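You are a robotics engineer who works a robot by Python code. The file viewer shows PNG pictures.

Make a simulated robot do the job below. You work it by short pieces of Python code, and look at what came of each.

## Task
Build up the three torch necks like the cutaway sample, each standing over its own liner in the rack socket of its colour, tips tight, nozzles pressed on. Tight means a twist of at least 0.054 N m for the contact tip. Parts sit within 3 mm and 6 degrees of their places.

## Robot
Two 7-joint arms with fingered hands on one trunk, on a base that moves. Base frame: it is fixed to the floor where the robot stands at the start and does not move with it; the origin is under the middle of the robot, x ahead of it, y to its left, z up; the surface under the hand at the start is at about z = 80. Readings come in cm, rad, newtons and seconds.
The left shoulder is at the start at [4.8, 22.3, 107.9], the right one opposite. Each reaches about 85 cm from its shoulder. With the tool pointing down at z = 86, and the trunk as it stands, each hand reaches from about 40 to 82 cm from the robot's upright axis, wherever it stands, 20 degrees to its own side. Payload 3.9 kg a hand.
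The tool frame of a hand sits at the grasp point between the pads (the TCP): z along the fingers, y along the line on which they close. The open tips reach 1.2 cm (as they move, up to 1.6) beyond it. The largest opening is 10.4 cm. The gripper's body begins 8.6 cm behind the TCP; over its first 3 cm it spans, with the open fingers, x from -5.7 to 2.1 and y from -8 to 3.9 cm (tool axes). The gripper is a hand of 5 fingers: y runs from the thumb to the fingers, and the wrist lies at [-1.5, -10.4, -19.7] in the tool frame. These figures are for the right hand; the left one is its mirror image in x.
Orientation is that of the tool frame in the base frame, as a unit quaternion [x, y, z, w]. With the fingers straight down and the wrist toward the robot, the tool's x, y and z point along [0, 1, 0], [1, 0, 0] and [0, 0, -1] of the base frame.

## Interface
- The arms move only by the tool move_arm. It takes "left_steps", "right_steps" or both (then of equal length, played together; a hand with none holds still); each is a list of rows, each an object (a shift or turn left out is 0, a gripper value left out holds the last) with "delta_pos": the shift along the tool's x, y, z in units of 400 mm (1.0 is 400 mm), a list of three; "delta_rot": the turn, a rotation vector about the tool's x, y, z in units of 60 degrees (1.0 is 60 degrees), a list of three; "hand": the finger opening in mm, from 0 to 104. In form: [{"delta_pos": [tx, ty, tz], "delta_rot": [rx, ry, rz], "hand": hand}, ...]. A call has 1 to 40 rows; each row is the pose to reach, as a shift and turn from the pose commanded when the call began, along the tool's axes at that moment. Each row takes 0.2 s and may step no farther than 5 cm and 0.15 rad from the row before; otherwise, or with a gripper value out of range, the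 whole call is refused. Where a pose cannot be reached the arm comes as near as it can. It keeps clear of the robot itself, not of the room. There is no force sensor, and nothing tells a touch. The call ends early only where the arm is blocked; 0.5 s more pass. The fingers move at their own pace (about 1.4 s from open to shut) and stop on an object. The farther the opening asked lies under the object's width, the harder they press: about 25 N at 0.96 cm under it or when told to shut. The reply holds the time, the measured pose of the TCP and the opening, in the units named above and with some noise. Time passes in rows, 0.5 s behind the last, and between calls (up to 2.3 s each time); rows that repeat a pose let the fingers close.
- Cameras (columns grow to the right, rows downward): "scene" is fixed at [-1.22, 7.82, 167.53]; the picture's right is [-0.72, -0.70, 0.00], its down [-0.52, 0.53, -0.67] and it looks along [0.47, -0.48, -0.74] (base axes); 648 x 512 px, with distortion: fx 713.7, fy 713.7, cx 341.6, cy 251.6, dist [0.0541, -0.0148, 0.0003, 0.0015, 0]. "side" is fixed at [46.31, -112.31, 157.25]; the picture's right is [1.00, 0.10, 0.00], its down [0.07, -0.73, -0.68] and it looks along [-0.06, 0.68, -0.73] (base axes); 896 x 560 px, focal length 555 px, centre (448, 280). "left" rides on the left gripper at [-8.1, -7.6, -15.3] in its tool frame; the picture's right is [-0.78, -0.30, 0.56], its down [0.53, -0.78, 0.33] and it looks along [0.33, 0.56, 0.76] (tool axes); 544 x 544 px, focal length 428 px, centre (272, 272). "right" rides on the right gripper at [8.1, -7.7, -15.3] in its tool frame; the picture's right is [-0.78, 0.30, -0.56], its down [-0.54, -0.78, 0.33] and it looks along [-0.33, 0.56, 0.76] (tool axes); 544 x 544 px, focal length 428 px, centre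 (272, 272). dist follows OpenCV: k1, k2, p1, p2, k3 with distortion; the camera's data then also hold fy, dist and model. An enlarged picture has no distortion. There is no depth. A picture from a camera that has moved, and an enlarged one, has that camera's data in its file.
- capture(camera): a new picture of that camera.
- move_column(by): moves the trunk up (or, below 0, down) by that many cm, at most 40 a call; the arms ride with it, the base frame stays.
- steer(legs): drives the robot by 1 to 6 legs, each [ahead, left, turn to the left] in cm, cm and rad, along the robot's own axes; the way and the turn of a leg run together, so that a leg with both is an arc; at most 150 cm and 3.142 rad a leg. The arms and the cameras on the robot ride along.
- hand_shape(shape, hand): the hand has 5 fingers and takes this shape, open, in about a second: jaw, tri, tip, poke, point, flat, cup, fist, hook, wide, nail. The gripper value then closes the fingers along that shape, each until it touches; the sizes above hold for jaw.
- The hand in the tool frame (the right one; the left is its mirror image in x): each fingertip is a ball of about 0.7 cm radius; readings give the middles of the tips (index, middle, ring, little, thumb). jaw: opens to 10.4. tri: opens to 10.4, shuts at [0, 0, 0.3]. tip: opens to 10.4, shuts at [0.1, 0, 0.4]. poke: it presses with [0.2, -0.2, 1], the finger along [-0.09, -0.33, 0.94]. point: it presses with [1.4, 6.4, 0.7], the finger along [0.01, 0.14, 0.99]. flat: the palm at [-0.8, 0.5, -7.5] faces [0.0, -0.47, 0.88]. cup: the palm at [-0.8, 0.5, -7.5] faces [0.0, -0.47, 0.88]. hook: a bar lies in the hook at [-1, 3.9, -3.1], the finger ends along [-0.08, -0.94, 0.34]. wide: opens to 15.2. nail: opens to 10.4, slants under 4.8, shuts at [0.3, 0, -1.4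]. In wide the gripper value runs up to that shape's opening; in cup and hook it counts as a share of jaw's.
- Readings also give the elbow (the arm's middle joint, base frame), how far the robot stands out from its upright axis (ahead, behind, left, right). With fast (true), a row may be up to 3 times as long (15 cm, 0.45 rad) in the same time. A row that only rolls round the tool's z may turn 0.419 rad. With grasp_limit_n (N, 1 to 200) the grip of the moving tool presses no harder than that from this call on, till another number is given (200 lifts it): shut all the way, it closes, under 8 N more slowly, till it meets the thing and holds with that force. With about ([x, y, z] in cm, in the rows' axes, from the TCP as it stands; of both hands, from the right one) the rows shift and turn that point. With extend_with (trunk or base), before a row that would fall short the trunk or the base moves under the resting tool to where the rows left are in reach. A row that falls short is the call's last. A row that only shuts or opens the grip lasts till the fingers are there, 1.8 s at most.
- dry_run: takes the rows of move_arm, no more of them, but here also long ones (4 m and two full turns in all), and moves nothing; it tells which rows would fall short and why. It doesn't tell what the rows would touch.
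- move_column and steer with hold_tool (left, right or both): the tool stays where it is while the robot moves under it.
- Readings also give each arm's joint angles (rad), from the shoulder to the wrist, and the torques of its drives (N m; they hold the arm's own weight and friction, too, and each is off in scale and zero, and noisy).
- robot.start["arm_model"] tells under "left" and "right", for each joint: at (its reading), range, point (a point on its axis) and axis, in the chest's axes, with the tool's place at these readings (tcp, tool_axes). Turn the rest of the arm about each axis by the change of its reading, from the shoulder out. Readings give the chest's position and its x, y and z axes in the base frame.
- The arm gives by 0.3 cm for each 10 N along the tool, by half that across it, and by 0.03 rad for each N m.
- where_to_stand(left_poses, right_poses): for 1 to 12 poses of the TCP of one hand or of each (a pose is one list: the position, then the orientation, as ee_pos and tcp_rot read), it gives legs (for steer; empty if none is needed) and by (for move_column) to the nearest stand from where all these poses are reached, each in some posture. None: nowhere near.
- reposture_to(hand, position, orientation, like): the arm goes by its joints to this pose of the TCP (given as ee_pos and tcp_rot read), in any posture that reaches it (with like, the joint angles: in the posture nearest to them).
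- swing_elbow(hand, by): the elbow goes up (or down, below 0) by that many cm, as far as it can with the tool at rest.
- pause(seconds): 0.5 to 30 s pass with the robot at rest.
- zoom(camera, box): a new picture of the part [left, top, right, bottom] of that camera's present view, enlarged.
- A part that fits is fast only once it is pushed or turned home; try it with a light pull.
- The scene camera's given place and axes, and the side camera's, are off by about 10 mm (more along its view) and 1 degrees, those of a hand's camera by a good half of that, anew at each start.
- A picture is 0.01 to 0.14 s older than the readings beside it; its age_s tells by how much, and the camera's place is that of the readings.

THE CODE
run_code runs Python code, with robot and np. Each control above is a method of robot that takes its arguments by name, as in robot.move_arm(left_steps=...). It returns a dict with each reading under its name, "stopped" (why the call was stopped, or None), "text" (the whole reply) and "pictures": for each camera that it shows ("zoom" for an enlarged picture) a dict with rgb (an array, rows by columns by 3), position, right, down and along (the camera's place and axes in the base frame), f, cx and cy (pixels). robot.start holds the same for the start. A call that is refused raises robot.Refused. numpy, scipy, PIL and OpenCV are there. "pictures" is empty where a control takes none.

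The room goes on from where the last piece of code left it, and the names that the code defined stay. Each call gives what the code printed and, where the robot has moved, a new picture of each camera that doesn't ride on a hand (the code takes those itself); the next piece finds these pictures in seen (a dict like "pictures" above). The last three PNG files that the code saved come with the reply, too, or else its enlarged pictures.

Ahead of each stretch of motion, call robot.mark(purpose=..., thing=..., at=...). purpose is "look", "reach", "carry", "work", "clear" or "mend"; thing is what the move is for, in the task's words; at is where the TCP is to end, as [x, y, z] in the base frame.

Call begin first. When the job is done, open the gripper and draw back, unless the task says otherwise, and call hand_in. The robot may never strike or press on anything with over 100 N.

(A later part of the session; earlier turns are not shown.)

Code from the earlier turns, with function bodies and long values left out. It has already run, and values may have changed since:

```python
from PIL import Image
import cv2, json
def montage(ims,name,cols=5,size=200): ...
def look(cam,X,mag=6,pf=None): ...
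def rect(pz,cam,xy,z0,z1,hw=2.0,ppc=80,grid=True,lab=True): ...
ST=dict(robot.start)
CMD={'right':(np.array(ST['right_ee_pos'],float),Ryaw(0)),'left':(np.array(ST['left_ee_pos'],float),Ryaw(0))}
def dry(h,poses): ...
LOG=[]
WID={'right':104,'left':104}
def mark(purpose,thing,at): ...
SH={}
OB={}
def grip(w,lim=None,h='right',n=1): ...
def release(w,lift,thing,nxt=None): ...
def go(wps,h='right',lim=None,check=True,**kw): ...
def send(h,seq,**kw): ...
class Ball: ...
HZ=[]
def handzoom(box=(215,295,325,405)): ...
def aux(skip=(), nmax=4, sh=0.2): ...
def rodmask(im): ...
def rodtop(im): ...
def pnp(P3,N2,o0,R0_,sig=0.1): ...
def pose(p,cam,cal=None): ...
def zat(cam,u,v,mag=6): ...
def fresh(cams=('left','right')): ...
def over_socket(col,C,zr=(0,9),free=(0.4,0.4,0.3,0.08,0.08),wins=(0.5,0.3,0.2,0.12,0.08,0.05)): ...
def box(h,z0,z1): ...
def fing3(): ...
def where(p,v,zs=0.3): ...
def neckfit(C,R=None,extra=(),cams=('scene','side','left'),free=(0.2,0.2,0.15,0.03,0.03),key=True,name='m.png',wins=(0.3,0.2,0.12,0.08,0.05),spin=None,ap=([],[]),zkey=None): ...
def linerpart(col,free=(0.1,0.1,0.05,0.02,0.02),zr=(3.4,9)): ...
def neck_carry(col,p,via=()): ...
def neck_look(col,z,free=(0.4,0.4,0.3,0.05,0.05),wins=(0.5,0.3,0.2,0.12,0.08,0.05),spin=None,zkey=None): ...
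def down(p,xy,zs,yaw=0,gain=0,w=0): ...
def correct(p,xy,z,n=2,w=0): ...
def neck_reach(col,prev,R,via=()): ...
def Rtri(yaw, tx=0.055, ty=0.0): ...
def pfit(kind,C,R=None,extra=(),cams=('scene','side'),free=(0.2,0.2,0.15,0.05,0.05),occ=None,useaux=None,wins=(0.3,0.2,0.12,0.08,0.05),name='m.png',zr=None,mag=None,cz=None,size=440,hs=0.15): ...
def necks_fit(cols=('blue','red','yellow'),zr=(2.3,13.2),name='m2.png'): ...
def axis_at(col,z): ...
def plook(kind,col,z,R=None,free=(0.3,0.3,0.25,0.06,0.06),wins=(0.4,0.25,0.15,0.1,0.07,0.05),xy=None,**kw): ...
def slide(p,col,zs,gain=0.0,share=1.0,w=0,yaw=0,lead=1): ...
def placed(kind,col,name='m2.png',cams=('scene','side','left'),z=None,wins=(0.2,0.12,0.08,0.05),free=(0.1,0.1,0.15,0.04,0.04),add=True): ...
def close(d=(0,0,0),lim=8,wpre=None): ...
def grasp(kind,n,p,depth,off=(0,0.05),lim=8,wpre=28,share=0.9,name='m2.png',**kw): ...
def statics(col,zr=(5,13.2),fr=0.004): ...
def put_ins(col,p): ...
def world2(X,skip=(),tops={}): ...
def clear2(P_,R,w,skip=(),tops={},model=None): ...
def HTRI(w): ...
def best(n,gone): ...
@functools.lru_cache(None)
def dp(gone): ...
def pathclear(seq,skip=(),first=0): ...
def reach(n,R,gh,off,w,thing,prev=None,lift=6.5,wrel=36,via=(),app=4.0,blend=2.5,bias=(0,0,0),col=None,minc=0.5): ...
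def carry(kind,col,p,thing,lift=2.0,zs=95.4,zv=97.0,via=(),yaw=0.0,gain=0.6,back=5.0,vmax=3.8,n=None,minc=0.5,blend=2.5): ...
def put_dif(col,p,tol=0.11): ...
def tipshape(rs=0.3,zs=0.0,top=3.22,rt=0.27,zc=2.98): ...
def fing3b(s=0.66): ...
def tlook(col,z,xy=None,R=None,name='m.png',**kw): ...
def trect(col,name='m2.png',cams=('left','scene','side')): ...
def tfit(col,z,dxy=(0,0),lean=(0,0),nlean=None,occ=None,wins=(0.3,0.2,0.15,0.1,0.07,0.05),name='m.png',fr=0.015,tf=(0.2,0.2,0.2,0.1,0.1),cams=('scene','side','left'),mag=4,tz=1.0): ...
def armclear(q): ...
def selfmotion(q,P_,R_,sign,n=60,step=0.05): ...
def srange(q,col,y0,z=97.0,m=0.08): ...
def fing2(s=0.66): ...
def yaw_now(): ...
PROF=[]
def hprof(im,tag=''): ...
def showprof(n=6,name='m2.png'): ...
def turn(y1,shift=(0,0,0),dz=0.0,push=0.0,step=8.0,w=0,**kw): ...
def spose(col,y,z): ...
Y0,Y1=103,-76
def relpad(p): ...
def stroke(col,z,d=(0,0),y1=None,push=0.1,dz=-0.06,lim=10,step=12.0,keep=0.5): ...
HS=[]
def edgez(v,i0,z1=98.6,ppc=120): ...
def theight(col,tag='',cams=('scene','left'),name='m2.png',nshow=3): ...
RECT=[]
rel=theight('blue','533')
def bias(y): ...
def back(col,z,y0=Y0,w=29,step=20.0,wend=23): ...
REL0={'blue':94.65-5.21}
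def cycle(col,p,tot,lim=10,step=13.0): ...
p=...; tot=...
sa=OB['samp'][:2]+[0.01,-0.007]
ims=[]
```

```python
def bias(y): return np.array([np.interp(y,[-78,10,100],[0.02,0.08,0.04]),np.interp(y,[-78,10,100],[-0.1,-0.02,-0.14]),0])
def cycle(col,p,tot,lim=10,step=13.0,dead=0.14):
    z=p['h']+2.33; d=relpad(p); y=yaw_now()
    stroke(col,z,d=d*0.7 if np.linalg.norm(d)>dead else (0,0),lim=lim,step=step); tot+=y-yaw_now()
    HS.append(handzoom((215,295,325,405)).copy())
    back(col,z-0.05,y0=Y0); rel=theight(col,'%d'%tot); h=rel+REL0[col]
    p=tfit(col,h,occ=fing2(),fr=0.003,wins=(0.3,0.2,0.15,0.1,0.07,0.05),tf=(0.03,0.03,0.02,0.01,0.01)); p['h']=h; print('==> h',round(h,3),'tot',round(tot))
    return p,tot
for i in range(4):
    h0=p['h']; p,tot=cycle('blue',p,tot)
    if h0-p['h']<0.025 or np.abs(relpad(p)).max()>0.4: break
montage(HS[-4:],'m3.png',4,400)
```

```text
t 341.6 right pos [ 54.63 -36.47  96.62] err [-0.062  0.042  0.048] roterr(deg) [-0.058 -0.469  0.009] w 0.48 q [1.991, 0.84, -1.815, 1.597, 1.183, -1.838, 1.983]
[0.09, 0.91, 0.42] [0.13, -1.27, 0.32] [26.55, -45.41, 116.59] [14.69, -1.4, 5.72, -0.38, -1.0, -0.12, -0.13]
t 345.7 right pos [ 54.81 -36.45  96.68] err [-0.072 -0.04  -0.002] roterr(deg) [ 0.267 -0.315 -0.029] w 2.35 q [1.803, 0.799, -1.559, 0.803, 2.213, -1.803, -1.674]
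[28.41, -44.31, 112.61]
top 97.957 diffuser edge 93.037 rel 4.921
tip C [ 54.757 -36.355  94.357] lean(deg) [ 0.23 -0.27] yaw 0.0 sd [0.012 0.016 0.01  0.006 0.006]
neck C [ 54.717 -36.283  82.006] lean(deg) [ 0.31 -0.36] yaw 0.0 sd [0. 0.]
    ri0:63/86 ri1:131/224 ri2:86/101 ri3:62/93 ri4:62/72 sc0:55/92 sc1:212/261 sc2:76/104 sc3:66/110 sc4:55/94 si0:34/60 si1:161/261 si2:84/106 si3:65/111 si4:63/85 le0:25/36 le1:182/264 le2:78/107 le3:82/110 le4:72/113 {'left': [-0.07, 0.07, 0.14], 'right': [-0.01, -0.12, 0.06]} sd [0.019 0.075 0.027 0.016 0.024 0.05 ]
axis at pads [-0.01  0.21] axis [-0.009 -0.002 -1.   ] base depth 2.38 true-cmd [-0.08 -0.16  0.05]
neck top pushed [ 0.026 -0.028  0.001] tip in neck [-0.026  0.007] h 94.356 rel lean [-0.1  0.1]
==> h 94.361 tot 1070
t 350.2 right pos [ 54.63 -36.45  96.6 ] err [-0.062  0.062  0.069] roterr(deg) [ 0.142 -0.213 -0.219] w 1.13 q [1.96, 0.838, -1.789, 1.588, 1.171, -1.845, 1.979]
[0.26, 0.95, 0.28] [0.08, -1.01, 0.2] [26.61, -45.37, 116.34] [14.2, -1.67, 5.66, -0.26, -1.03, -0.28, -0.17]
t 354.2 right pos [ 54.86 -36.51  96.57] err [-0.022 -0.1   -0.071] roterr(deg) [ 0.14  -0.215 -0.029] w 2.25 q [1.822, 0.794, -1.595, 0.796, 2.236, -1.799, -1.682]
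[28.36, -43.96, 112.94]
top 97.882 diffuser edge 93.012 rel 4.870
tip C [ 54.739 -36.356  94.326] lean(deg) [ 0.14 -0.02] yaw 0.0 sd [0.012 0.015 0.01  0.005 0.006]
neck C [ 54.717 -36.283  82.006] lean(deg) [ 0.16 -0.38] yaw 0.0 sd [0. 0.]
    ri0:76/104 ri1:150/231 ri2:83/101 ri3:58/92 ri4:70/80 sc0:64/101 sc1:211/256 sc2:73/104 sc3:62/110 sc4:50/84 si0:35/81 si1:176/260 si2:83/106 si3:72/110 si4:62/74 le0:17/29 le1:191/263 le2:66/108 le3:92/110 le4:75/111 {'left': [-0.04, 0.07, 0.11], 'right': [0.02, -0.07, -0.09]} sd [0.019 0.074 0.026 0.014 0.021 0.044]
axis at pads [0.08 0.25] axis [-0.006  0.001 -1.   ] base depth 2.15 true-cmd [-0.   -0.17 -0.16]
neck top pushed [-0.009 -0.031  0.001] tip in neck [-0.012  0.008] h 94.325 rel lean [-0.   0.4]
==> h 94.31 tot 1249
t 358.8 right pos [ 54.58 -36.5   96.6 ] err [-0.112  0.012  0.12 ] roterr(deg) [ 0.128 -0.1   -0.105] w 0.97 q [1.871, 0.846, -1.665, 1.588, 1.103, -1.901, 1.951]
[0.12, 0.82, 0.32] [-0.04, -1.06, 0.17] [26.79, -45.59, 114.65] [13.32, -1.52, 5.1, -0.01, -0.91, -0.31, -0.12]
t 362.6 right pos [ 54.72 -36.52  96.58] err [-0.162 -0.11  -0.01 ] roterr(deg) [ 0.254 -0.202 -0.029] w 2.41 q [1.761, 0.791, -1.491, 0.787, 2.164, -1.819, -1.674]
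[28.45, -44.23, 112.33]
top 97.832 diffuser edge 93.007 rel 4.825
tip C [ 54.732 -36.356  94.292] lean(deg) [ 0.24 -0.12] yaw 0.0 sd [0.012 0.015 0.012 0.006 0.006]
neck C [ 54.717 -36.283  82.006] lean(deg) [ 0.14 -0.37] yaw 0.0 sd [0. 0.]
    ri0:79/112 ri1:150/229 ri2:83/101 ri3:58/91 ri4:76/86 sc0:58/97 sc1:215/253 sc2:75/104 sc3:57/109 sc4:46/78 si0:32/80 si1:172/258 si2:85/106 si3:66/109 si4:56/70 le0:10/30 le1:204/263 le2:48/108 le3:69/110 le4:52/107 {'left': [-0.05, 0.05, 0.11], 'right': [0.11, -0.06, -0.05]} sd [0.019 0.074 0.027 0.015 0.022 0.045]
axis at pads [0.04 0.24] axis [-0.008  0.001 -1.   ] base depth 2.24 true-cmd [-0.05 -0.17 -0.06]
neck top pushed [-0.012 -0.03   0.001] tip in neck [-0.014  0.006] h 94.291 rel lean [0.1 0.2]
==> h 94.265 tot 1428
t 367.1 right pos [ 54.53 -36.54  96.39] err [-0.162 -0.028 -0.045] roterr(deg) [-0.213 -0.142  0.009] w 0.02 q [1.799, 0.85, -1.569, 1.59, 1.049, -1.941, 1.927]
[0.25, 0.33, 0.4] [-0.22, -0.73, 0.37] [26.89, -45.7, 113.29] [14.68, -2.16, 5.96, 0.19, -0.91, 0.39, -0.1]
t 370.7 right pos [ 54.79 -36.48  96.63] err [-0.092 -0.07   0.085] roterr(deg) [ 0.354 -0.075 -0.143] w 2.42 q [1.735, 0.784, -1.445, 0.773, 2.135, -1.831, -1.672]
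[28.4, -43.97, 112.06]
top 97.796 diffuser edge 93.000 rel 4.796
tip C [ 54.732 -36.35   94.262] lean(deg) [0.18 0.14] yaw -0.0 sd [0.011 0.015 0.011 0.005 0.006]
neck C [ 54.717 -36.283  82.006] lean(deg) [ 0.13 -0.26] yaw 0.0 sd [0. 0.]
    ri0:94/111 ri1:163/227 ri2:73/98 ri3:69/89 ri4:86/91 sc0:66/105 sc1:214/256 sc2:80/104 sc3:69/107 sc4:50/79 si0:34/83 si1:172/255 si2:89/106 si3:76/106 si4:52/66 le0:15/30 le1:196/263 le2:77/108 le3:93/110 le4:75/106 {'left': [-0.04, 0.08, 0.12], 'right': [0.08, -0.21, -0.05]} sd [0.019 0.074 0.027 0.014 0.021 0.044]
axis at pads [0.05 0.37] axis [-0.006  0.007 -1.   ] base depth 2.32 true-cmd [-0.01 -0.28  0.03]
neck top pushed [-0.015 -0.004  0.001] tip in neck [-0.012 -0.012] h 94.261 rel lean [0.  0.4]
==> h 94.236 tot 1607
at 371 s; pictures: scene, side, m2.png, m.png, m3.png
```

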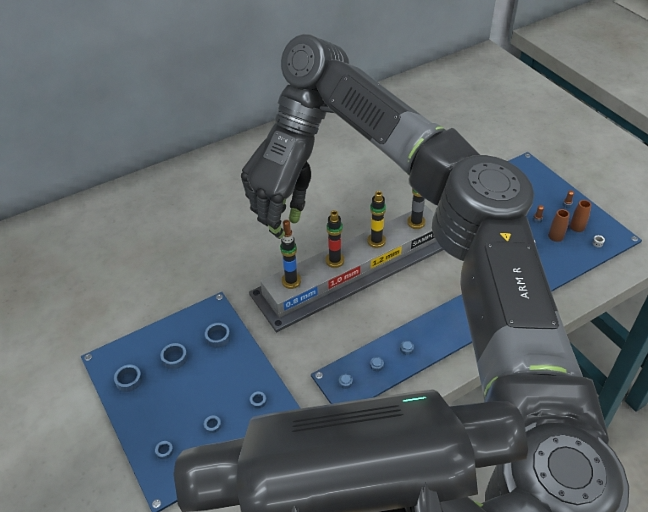

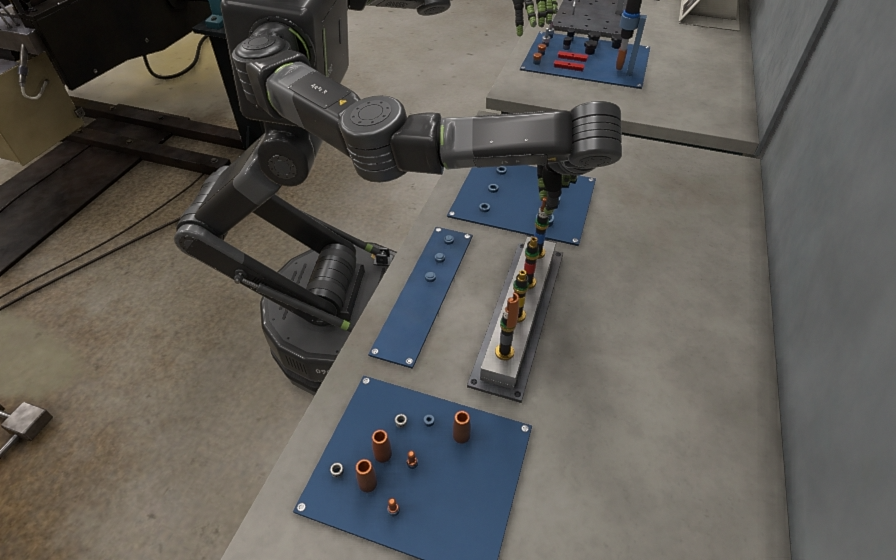

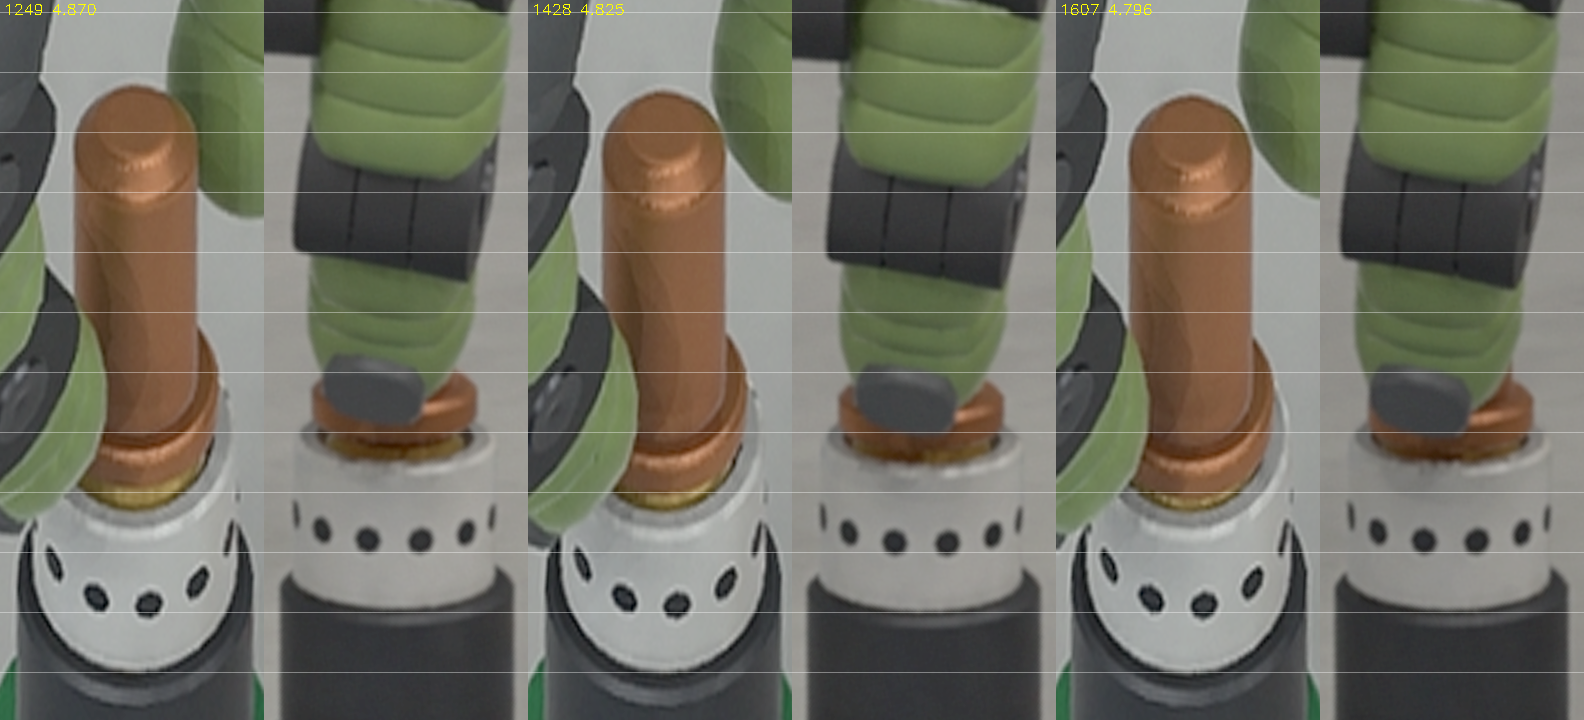

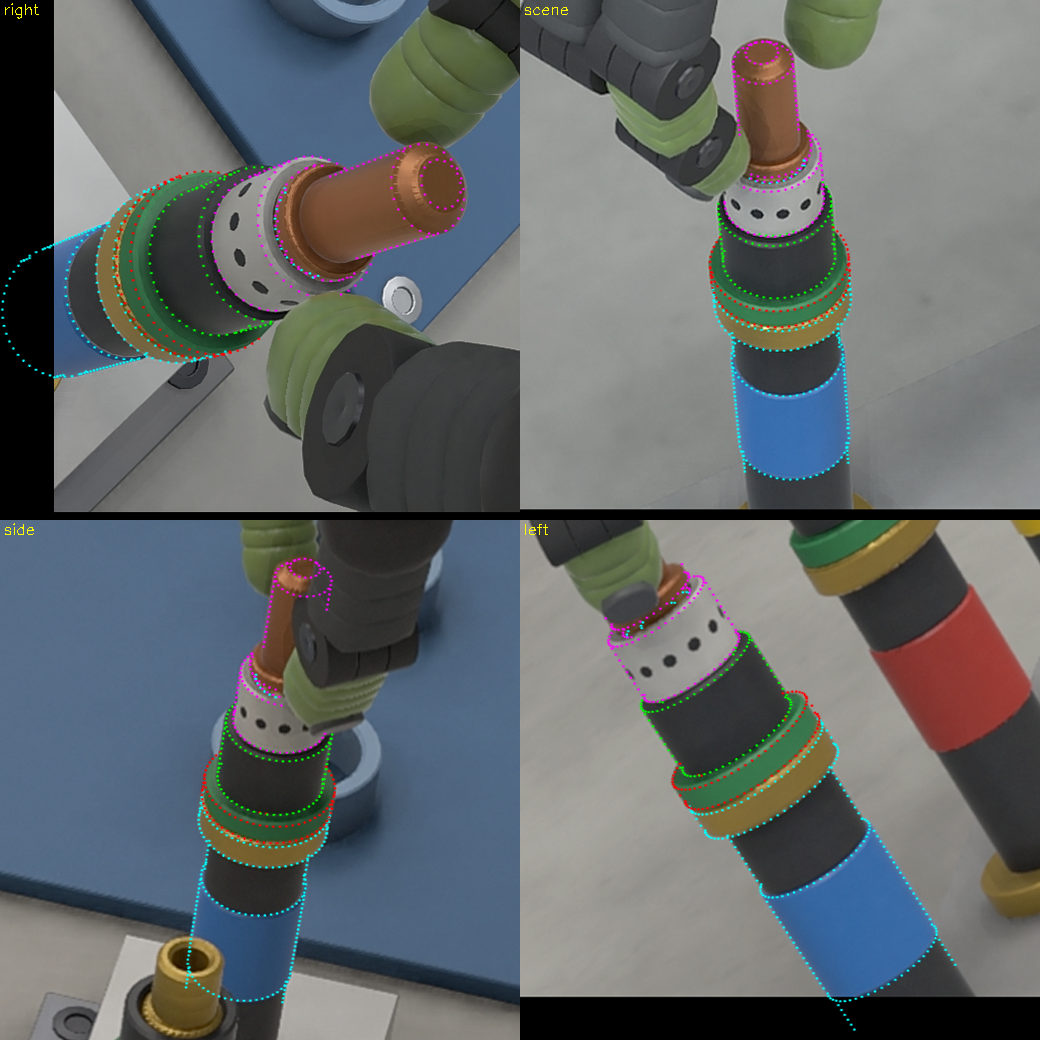

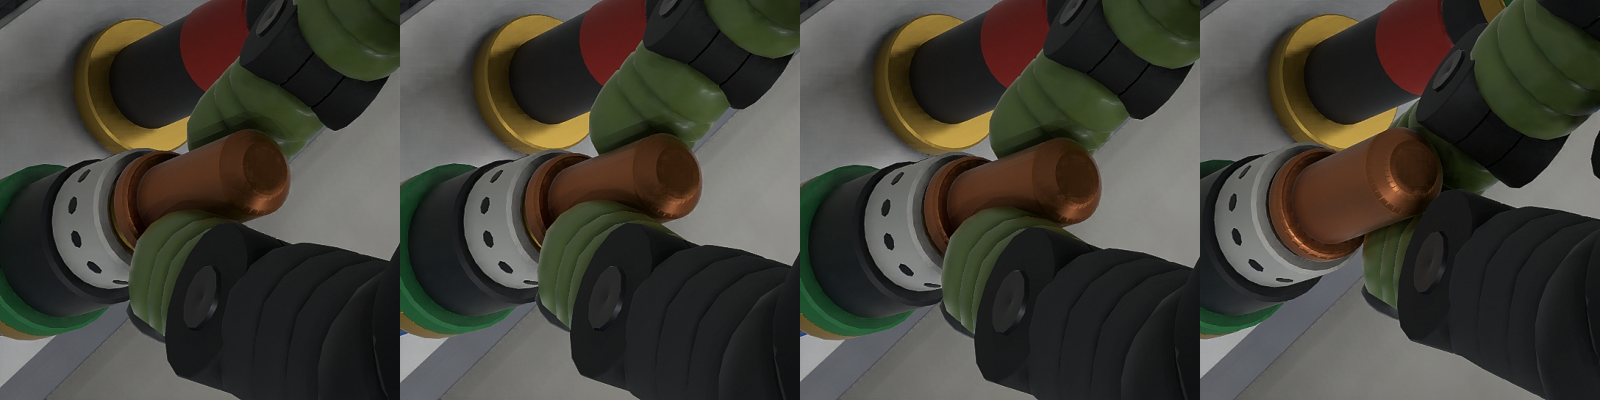

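```python
import inspect
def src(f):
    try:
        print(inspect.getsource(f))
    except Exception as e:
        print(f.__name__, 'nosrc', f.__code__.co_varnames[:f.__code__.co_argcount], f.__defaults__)
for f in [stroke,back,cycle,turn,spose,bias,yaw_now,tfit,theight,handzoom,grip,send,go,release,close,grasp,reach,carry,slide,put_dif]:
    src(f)
print({k:(np.round(v,3) if isinstance(v,(np.ndarray,float)) else v) for k,v in p.items()})
print(ST.keys())
```

```text
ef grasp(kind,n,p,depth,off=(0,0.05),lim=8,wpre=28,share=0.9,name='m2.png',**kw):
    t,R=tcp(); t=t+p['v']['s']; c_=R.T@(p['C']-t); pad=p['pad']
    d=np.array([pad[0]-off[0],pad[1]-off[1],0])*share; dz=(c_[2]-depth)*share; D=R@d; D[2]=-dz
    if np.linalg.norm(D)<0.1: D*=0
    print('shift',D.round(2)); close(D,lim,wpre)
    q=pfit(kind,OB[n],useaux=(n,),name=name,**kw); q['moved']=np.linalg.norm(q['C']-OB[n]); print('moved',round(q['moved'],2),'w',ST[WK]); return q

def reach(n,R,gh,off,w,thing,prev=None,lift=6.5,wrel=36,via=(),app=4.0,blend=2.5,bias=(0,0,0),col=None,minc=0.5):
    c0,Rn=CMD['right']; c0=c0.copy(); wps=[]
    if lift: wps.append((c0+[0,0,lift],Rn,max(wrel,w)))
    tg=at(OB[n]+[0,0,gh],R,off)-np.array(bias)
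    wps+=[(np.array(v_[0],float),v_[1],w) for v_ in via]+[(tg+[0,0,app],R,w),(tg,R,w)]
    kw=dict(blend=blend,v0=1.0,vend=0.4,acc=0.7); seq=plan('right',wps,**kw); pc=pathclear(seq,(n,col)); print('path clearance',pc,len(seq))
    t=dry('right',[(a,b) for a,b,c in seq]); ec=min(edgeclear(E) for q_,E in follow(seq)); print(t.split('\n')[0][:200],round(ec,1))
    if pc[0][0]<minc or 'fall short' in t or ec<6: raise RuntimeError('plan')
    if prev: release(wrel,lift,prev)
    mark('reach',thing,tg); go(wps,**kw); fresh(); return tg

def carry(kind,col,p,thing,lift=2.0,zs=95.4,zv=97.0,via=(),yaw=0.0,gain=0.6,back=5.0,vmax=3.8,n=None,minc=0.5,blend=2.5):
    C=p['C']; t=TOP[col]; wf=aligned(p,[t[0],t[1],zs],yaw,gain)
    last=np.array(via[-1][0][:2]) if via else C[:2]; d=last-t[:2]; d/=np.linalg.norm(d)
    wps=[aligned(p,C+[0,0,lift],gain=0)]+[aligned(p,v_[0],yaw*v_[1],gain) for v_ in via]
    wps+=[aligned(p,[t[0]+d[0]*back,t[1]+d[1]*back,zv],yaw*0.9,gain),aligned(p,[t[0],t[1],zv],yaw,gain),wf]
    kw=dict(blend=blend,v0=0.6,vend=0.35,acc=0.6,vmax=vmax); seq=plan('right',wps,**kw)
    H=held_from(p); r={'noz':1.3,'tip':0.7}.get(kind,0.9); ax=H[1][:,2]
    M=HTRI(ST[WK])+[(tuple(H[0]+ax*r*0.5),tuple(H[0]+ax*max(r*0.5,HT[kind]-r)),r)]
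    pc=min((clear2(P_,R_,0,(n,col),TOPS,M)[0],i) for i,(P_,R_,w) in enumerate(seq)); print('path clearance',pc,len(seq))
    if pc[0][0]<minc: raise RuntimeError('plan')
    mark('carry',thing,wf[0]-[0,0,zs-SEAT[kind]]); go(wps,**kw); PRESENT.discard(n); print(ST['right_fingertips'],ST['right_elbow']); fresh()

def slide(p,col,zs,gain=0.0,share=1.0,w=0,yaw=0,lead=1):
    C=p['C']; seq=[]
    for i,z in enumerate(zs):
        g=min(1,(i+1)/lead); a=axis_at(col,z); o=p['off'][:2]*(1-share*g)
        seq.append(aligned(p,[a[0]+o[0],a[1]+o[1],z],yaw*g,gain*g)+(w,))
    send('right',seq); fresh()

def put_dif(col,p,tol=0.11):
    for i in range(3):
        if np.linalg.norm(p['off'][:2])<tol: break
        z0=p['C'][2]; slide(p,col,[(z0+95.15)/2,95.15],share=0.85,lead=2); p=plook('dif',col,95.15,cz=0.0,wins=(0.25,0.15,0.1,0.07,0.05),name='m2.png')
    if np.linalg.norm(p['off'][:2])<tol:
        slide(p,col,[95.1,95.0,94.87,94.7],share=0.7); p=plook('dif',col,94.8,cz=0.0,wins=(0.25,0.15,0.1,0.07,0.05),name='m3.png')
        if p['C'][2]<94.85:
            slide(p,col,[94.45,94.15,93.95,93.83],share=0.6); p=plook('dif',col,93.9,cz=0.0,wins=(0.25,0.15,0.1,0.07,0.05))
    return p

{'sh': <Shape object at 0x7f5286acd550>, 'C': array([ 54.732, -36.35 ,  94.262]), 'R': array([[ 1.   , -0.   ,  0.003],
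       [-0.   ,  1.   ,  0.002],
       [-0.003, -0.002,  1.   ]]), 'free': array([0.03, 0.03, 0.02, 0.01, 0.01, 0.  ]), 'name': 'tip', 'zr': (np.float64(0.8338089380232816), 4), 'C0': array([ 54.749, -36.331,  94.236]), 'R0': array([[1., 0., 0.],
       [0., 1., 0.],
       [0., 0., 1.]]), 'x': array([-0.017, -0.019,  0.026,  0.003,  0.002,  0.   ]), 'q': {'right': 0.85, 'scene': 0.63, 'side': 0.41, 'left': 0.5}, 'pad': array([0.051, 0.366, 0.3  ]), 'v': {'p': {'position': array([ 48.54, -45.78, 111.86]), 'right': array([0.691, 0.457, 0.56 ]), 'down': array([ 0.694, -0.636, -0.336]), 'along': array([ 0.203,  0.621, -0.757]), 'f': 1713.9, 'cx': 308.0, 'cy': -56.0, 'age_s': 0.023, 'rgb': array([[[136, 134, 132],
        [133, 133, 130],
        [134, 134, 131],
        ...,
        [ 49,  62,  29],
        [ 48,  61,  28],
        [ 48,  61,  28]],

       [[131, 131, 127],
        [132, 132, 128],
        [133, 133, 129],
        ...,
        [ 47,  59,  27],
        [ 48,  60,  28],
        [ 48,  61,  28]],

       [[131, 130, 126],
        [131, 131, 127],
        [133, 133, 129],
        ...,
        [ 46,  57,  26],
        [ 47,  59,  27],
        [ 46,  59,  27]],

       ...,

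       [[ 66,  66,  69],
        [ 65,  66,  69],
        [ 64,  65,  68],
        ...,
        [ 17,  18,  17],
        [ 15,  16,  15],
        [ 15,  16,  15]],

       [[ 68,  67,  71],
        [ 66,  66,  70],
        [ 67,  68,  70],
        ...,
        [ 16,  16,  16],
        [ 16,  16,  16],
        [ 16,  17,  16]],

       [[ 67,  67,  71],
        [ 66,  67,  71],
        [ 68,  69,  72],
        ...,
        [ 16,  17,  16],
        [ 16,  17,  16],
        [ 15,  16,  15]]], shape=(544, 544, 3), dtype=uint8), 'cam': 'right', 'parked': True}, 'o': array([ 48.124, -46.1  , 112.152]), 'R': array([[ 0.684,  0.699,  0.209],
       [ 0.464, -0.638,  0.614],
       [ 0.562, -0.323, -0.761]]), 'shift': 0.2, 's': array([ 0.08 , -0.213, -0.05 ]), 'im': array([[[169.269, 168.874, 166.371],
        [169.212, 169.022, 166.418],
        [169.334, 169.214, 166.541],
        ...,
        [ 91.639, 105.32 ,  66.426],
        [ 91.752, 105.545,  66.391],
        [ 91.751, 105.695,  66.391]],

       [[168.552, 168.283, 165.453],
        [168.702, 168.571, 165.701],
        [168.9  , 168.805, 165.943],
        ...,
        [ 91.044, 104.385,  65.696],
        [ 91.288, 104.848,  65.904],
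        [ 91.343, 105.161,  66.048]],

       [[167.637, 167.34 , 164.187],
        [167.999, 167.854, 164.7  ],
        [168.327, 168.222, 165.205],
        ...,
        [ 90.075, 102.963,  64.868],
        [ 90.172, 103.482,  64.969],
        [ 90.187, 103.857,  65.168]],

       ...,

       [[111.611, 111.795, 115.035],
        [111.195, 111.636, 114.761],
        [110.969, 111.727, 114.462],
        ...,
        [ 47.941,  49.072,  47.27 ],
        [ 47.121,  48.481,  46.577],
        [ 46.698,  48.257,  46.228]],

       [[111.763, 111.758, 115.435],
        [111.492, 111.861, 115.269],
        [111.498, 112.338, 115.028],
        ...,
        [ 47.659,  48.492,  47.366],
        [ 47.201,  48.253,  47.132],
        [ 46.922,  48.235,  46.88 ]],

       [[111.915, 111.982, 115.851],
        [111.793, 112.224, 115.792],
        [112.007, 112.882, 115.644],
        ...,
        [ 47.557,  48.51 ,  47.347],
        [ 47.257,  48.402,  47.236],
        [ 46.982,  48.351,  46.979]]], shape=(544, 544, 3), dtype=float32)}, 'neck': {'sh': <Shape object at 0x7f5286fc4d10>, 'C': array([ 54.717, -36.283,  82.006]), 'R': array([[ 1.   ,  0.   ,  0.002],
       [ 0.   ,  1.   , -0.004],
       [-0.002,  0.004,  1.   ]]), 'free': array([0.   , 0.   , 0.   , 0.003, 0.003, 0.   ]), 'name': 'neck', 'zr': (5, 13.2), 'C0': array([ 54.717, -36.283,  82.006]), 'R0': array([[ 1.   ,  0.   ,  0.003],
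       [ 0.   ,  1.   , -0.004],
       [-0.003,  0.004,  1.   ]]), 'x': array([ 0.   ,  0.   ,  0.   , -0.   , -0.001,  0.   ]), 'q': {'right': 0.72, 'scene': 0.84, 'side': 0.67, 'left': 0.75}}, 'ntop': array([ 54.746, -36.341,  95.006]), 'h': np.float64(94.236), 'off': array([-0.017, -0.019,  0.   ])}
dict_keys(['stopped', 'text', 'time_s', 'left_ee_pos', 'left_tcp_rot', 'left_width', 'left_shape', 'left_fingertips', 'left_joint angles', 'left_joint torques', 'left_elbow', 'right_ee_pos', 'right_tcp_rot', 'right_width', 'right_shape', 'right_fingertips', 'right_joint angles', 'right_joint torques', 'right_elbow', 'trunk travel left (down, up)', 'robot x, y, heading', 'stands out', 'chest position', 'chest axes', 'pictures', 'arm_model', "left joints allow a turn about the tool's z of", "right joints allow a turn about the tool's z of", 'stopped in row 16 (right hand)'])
at 371 s; pictures: none, as the robot has not moved
```

```python
print(len(HS),len(HZ),[h.shape for h in HS])
ims=[cv2.resize(h,(400,400)) for h in HS[-6:]]+[cv2.resize(handzoom(),(400,400))]
while len(ims)%4: ims.append(np.zeros_like(ims[0]))
Image.fromarray(np.vstack([np.hstack(ims[i:i+4]) for i in range(0,len(ims),4)])).save('m.png')
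rel=theight('blue','now',nshow=4)
z=robot.zoom(camera='scene',box=[200,100,420,280])['pictures']['zoom']
Image.fromarray(robot.capture(camera='side')['pictures']['side']['rgb']).save('m3.png')
for L in LOG[-12:]:
    print(L.get('time_s'),L.get('right_ee_pos'),L.get('right_width'),L['right_fingertips'][0],L['right_fingertips'][4],L['right_joint torques'])
```

```text
7 36 [(544, 544, 3), (544, 544, 3), (544, 544, 3), (544, 544, 3), (544, 544, 3), (544, 544, 3), (544, 544, 3)]
top 97.797 diffuser edge 93.000 rel 4.797
324.5 [54.65, -36.38, 96.73] 0.57 [0.03, 0.88, 0.4] [-0.02, -1.03, 0.24] [13.45, -0.94, 5.04, -0.75, -0.84, -0.11, -0.11]
328.4 [54.84, -36.05, 96.62] 2.28 [0.14, 1.06, 0.22] [0.1, -1.15, 0.06] [16.89, -1.28, 4.45, 0.58, 0.9, -0.06, -0.07]
332.9 [54.6, -36.44, 96.69] 1.17 [0.07, 0.87, 0.31] [0.01, -1.15, 0.17] [13.98, -1.82, 5.52, -0.65, -0.77, -0.3, -0.15]
336.8 [54.62, -36.17, 96.85] 2.52 [0.13, 1.38, 0.14] [-0.04, -1.53, 0.05] [15.87, -1.13, 4.36, 0.6, 1.01, -0.07, -0.13]
341.6 [54.63, -36.47, 96.62] 0.48 [0.09, 0.91, 0.42] [0.13, -1.27, 0.32] [14.69, -1.4, 5.72, -0.38, -1.0, -0.12, -0.13]
345.7 [54.81, -36.45, 96.68] 2.35 [0.19, 1.06, 0.18] [0.12, -1.31, 0.14] [16.55, -1.06, 4.44, 0.23, 0.83, -0.08, -0.05]
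350.2 [54.63, -36.45, 96.6] 1.13 [0.26, 0.95, 0.28] [0.08, -1.01, 0.2] [14.2, -1.67, 5.66, -0.26, -1.03, -0.28, -0.17]
354.2 [54.86, -36.51, 96.57] 2.25 [-0.02, 1.52, 0.34] [-0.03, -1.47, 0.25] [15.79, -1.18, 4.98, 0.09, 1.09, -0.1, -0.14]
358.8 [54.58, -36.5, 96.6] 0.97 [0.12, 0.82, 0.32] [-0.04, -1.06, 0.17] [13.32, -1.52, 5.1, -0.01, -0.91, -0.31, -0.12]
362.6 [54.72, -36.52, 96.58] 2.41 [0.08, 1.47, 0.34] [-0.06, -1.73, 0.15] [16.12, -1.09, 4.25, 0.51, 0.8, -0.02, -0.06]
367.1 [54.53, -36.54, 96.39] 0.02 [0.25, 0.33, 0.4] [-0.22, -0.73, 0.37] [14.68, -2.16, 5.96, 0.19, -0.91, 0.39, -0.1]
370.7 [54.79, -36.48, 96.63] 2.42 [0.04, 1.78, 0.37] [0.04, -1.87, 0.28] [16.54, -0.23, 4.17, 1.04, 0.87, -0.02, -0.05]
at 371 s; pictures: m.png, m3.png
```

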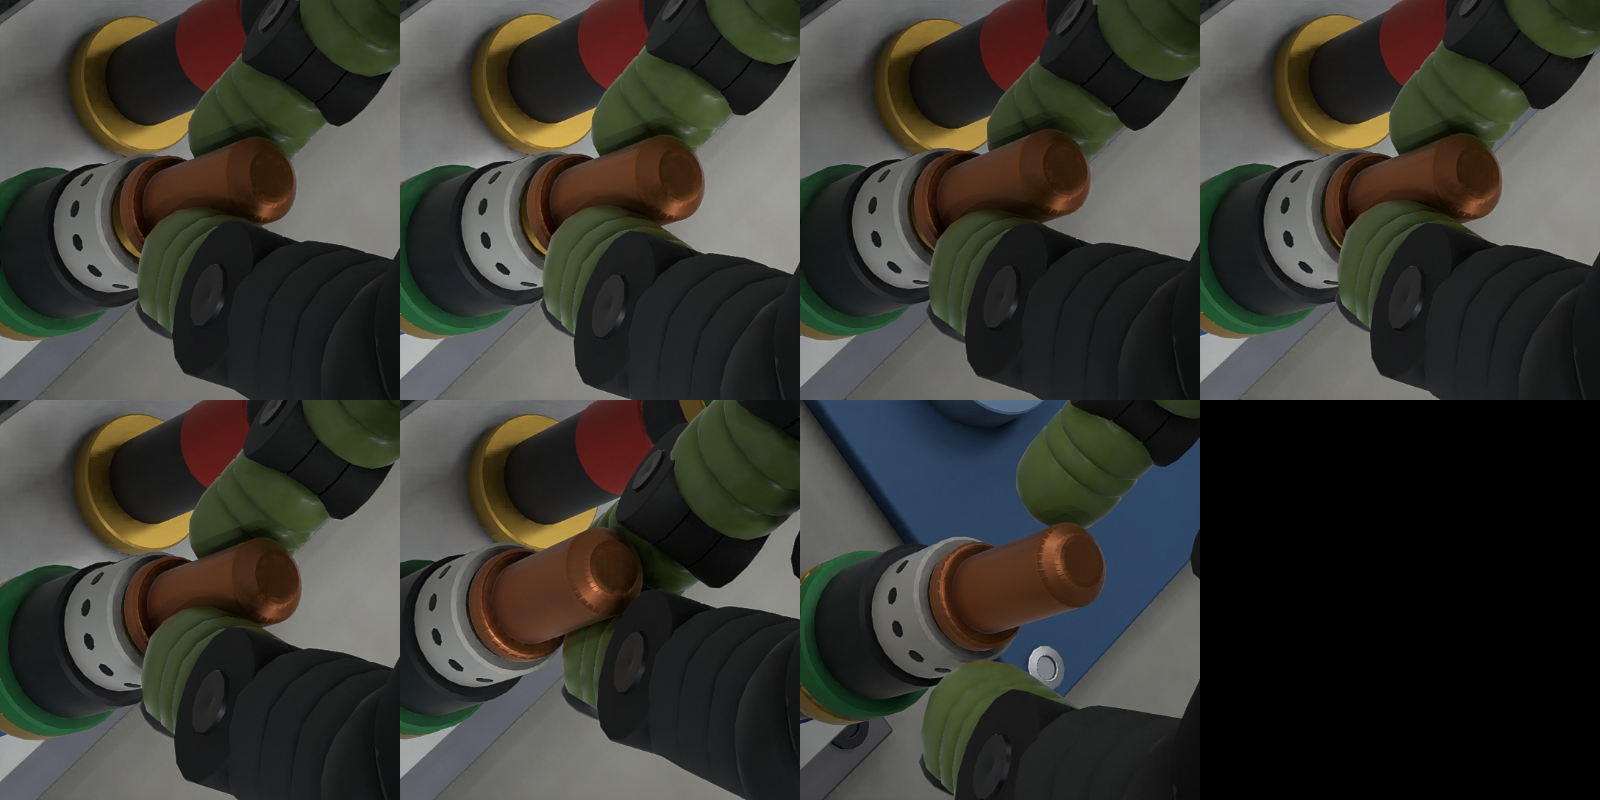

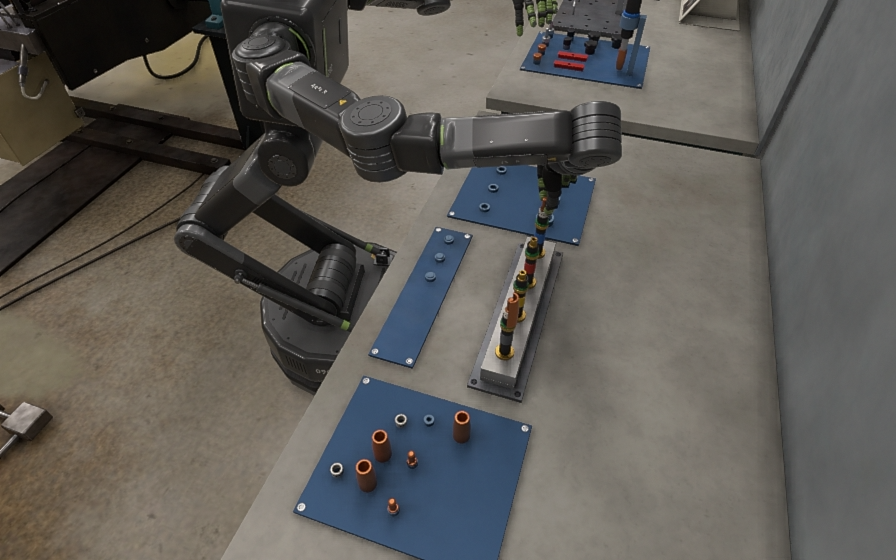

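```python
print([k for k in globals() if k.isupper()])
print(SH['tip'].__dict__.keys() if 'SH' in globals() else None)
try:
    print(PROF)
except Exception as e: print(e)
Image.fromarray(np.hstack(RECT[-5:])).save('m.png')
a=axis_at('blue',95)
ims=[rect(look(cm,axis_at('blue',95.2),4),cm,a[:2],94.0,96.4,hw=1.2,ppc=220,grid=False) for cm in ('left','scene','side')]
Image.fromarray(np.hstack(ims)).save('m2.png')
Image.fromarray(cv2.resize(handzoom((225,320,295,390)),(900,900))).save('m3.png')
```

```text
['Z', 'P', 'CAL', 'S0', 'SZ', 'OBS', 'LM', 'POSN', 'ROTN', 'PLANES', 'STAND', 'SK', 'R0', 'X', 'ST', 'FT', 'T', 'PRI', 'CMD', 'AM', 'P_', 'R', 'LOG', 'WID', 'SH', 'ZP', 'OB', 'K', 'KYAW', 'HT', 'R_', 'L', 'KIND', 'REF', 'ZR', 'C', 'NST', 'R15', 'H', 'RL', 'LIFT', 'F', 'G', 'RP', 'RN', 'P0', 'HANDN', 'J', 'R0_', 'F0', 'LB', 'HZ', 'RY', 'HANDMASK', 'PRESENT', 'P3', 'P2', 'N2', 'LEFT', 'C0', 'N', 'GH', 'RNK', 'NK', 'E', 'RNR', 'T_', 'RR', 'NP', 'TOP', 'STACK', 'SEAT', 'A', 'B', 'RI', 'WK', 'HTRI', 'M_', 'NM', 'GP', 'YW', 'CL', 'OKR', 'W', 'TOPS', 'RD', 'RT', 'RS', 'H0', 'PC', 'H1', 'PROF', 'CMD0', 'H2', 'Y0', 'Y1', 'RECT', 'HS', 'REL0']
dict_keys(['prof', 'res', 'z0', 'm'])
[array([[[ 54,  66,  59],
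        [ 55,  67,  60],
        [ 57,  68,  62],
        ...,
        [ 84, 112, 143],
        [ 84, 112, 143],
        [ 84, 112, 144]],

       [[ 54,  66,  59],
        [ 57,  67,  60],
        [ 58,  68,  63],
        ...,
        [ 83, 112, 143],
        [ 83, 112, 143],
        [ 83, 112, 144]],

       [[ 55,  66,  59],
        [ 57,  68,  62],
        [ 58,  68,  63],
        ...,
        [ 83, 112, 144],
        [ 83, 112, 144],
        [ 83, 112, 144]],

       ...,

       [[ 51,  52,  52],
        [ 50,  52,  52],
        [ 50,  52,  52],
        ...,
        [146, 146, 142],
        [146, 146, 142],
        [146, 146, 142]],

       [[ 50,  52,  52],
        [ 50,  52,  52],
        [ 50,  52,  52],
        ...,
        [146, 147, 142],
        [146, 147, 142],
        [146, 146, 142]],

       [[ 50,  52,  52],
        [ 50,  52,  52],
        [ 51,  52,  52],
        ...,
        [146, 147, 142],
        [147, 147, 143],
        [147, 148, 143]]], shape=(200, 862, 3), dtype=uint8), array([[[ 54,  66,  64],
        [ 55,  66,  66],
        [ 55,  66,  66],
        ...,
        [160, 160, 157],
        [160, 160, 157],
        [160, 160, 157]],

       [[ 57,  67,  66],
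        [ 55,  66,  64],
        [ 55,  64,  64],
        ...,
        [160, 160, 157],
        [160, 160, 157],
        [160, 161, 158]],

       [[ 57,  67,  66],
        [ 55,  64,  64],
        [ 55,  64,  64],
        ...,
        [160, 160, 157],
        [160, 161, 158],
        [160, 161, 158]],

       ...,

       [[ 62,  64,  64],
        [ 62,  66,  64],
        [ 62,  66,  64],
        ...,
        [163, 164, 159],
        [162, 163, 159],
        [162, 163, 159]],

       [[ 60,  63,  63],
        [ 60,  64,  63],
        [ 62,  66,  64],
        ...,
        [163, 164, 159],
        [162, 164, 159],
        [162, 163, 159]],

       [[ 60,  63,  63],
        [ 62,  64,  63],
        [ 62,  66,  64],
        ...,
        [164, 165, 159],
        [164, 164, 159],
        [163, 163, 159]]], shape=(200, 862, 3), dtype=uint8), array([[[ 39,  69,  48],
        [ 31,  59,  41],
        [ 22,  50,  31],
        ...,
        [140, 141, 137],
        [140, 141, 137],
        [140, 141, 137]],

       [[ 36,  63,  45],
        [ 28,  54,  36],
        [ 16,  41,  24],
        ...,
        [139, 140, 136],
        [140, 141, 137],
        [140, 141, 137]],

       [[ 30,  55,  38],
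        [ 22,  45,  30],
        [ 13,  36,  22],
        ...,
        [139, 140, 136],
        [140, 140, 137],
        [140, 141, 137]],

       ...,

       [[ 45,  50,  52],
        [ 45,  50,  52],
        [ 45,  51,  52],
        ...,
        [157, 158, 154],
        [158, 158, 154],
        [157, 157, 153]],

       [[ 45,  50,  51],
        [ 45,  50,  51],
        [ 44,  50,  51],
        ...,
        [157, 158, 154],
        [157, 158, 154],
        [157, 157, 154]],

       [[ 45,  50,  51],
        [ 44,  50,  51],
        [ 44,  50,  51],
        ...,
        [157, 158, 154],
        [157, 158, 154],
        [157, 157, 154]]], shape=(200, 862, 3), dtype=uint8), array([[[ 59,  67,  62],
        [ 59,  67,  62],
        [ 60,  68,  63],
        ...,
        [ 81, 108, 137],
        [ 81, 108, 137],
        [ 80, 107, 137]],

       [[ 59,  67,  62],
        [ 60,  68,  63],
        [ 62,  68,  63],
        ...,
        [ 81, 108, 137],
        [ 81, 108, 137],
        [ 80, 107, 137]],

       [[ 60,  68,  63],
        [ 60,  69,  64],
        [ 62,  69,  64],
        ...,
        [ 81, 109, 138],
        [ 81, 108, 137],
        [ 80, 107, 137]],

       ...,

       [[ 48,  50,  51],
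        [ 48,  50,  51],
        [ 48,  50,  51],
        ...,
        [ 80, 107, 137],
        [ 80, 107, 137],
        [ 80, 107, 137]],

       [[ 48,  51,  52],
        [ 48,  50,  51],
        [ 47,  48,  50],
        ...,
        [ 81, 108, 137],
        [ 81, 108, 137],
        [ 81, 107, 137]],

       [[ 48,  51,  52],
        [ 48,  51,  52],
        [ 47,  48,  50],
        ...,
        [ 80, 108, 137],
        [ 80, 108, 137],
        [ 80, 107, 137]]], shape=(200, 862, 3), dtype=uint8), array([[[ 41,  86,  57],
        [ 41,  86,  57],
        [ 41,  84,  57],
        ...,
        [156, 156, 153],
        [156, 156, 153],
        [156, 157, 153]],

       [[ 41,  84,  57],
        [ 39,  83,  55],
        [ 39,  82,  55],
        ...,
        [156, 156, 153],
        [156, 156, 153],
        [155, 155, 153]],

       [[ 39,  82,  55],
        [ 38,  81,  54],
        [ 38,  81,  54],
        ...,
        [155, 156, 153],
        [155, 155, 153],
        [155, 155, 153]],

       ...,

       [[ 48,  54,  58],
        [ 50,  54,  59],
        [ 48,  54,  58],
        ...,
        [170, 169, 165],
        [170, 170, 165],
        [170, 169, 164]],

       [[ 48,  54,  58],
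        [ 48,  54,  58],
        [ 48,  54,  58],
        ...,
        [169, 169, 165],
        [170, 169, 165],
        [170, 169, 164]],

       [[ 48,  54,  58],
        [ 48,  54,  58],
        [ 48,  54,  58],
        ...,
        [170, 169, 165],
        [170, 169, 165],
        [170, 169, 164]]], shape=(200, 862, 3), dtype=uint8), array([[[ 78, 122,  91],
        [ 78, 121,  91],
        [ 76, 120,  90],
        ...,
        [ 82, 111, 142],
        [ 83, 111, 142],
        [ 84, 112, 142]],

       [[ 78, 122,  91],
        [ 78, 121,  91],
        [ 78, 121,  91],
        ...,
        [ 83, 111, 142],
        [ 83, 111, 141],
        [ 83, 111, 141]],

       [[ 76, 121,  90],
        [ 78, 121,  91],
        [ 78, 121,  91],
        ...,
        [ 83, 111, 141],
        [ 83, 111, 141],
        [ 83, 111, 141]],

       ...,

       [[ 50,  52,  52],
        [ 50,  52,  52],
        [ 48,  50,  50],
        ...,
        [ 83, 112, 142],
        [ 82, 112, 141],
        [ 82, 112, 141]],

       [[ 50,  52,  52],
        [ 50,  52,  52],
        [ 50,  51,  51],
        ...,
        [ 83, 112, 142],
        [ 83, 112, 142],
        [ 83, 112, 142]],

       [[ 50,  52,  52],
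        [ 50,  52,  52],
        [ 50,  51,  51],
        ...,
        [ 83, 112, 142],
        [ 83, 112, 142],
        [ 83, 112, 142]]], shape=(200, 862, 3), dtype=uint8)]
at 371 s; pictures: m2.png, m3.png
```

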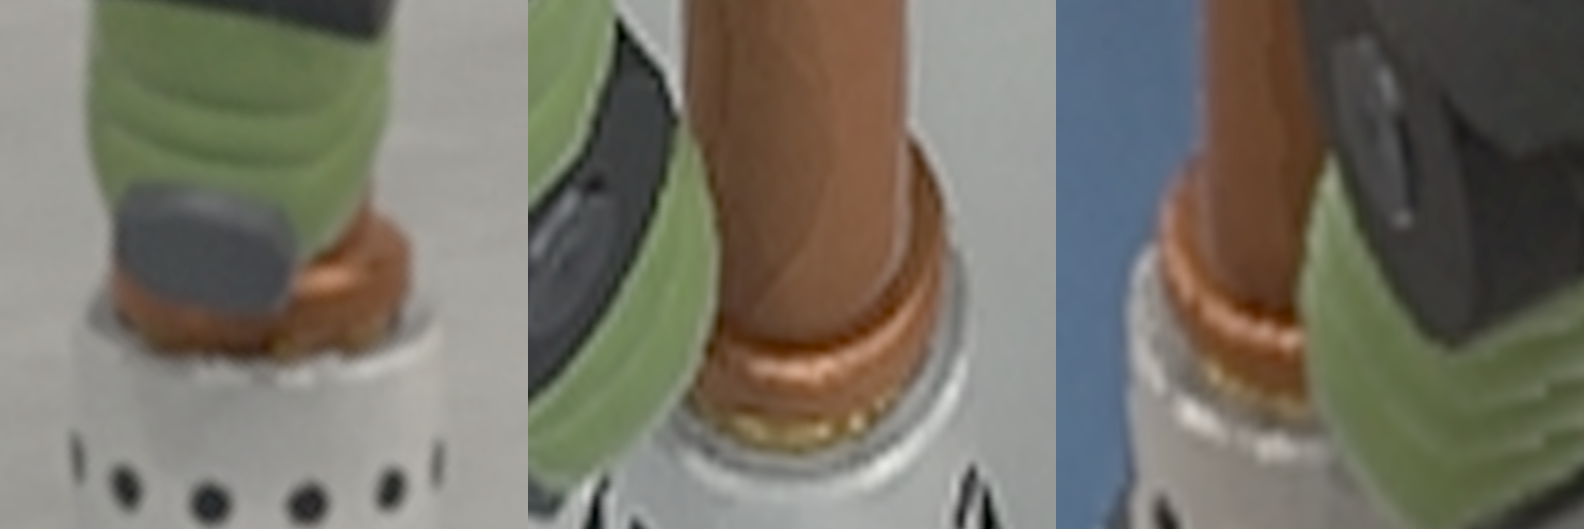

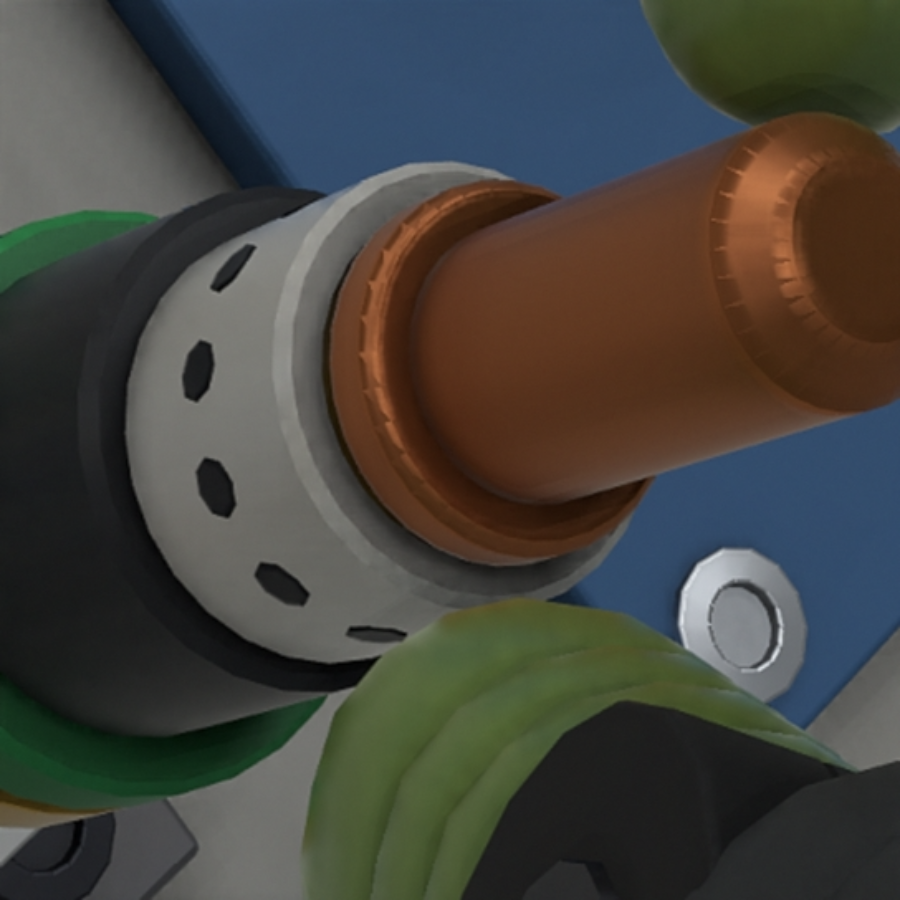

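```python
z=p['h']+2.33; c,R=CMD['right']; d=relpad(p)*0.7; print(d)
mark('work','contact tip on the blue neck',c)
close(R@[d[0],d[1],0],lim=10,wpre=17)
TZ=[handzoom().copy()]
turn(58,push=0.08,step=9.0)
TZ.append(handzoom().copy())
Image.fromarray(np.hstack([cv2.resize(t,(700,700)) for t in TZ])).save('m.png')
rel=theight('blue','+45')
```

```text
[0.008 0.186]
t 372.4 right pos [ 55.05 -36.38  96.4 ] err [ 0.218 -0.15  -0.145] roterr(deg) [ 0.228  0.026 -0.256] w 0.66 q [1.733, 0.782, -1.445, 0.778, 2.135, -1.826, -1.665]
[[0.11, 1.03, 0.37], [-0.76, -0.41, -5.17], [-2.49, -0.75, -6.09], [-3.5, -0.79, -6.66], [0.04, -1.06, 0.31]]
t 374.2 right pos [ 54.99 -36.41  96.6 ] err [ 0.133 -0.098  0.135] roterr(deg) [ 0.079 -0.142 -0.048] w 0.58 q [1.766, 1.093, -1.515, 1.306, 2.044, -1.26, -0.836]
[0.08, 0.97, 0.47] [0.13, -0.68, 0.26] [20.57, -50.74, 111.92] [12.04, -1.04, 5.11, 0.87, 0.81, -0.23, -0.02]
top 97.195 diffuser edge 93.103 rel 4.092
at 374 s; pictures: scene, side, m.png, m2.png
```

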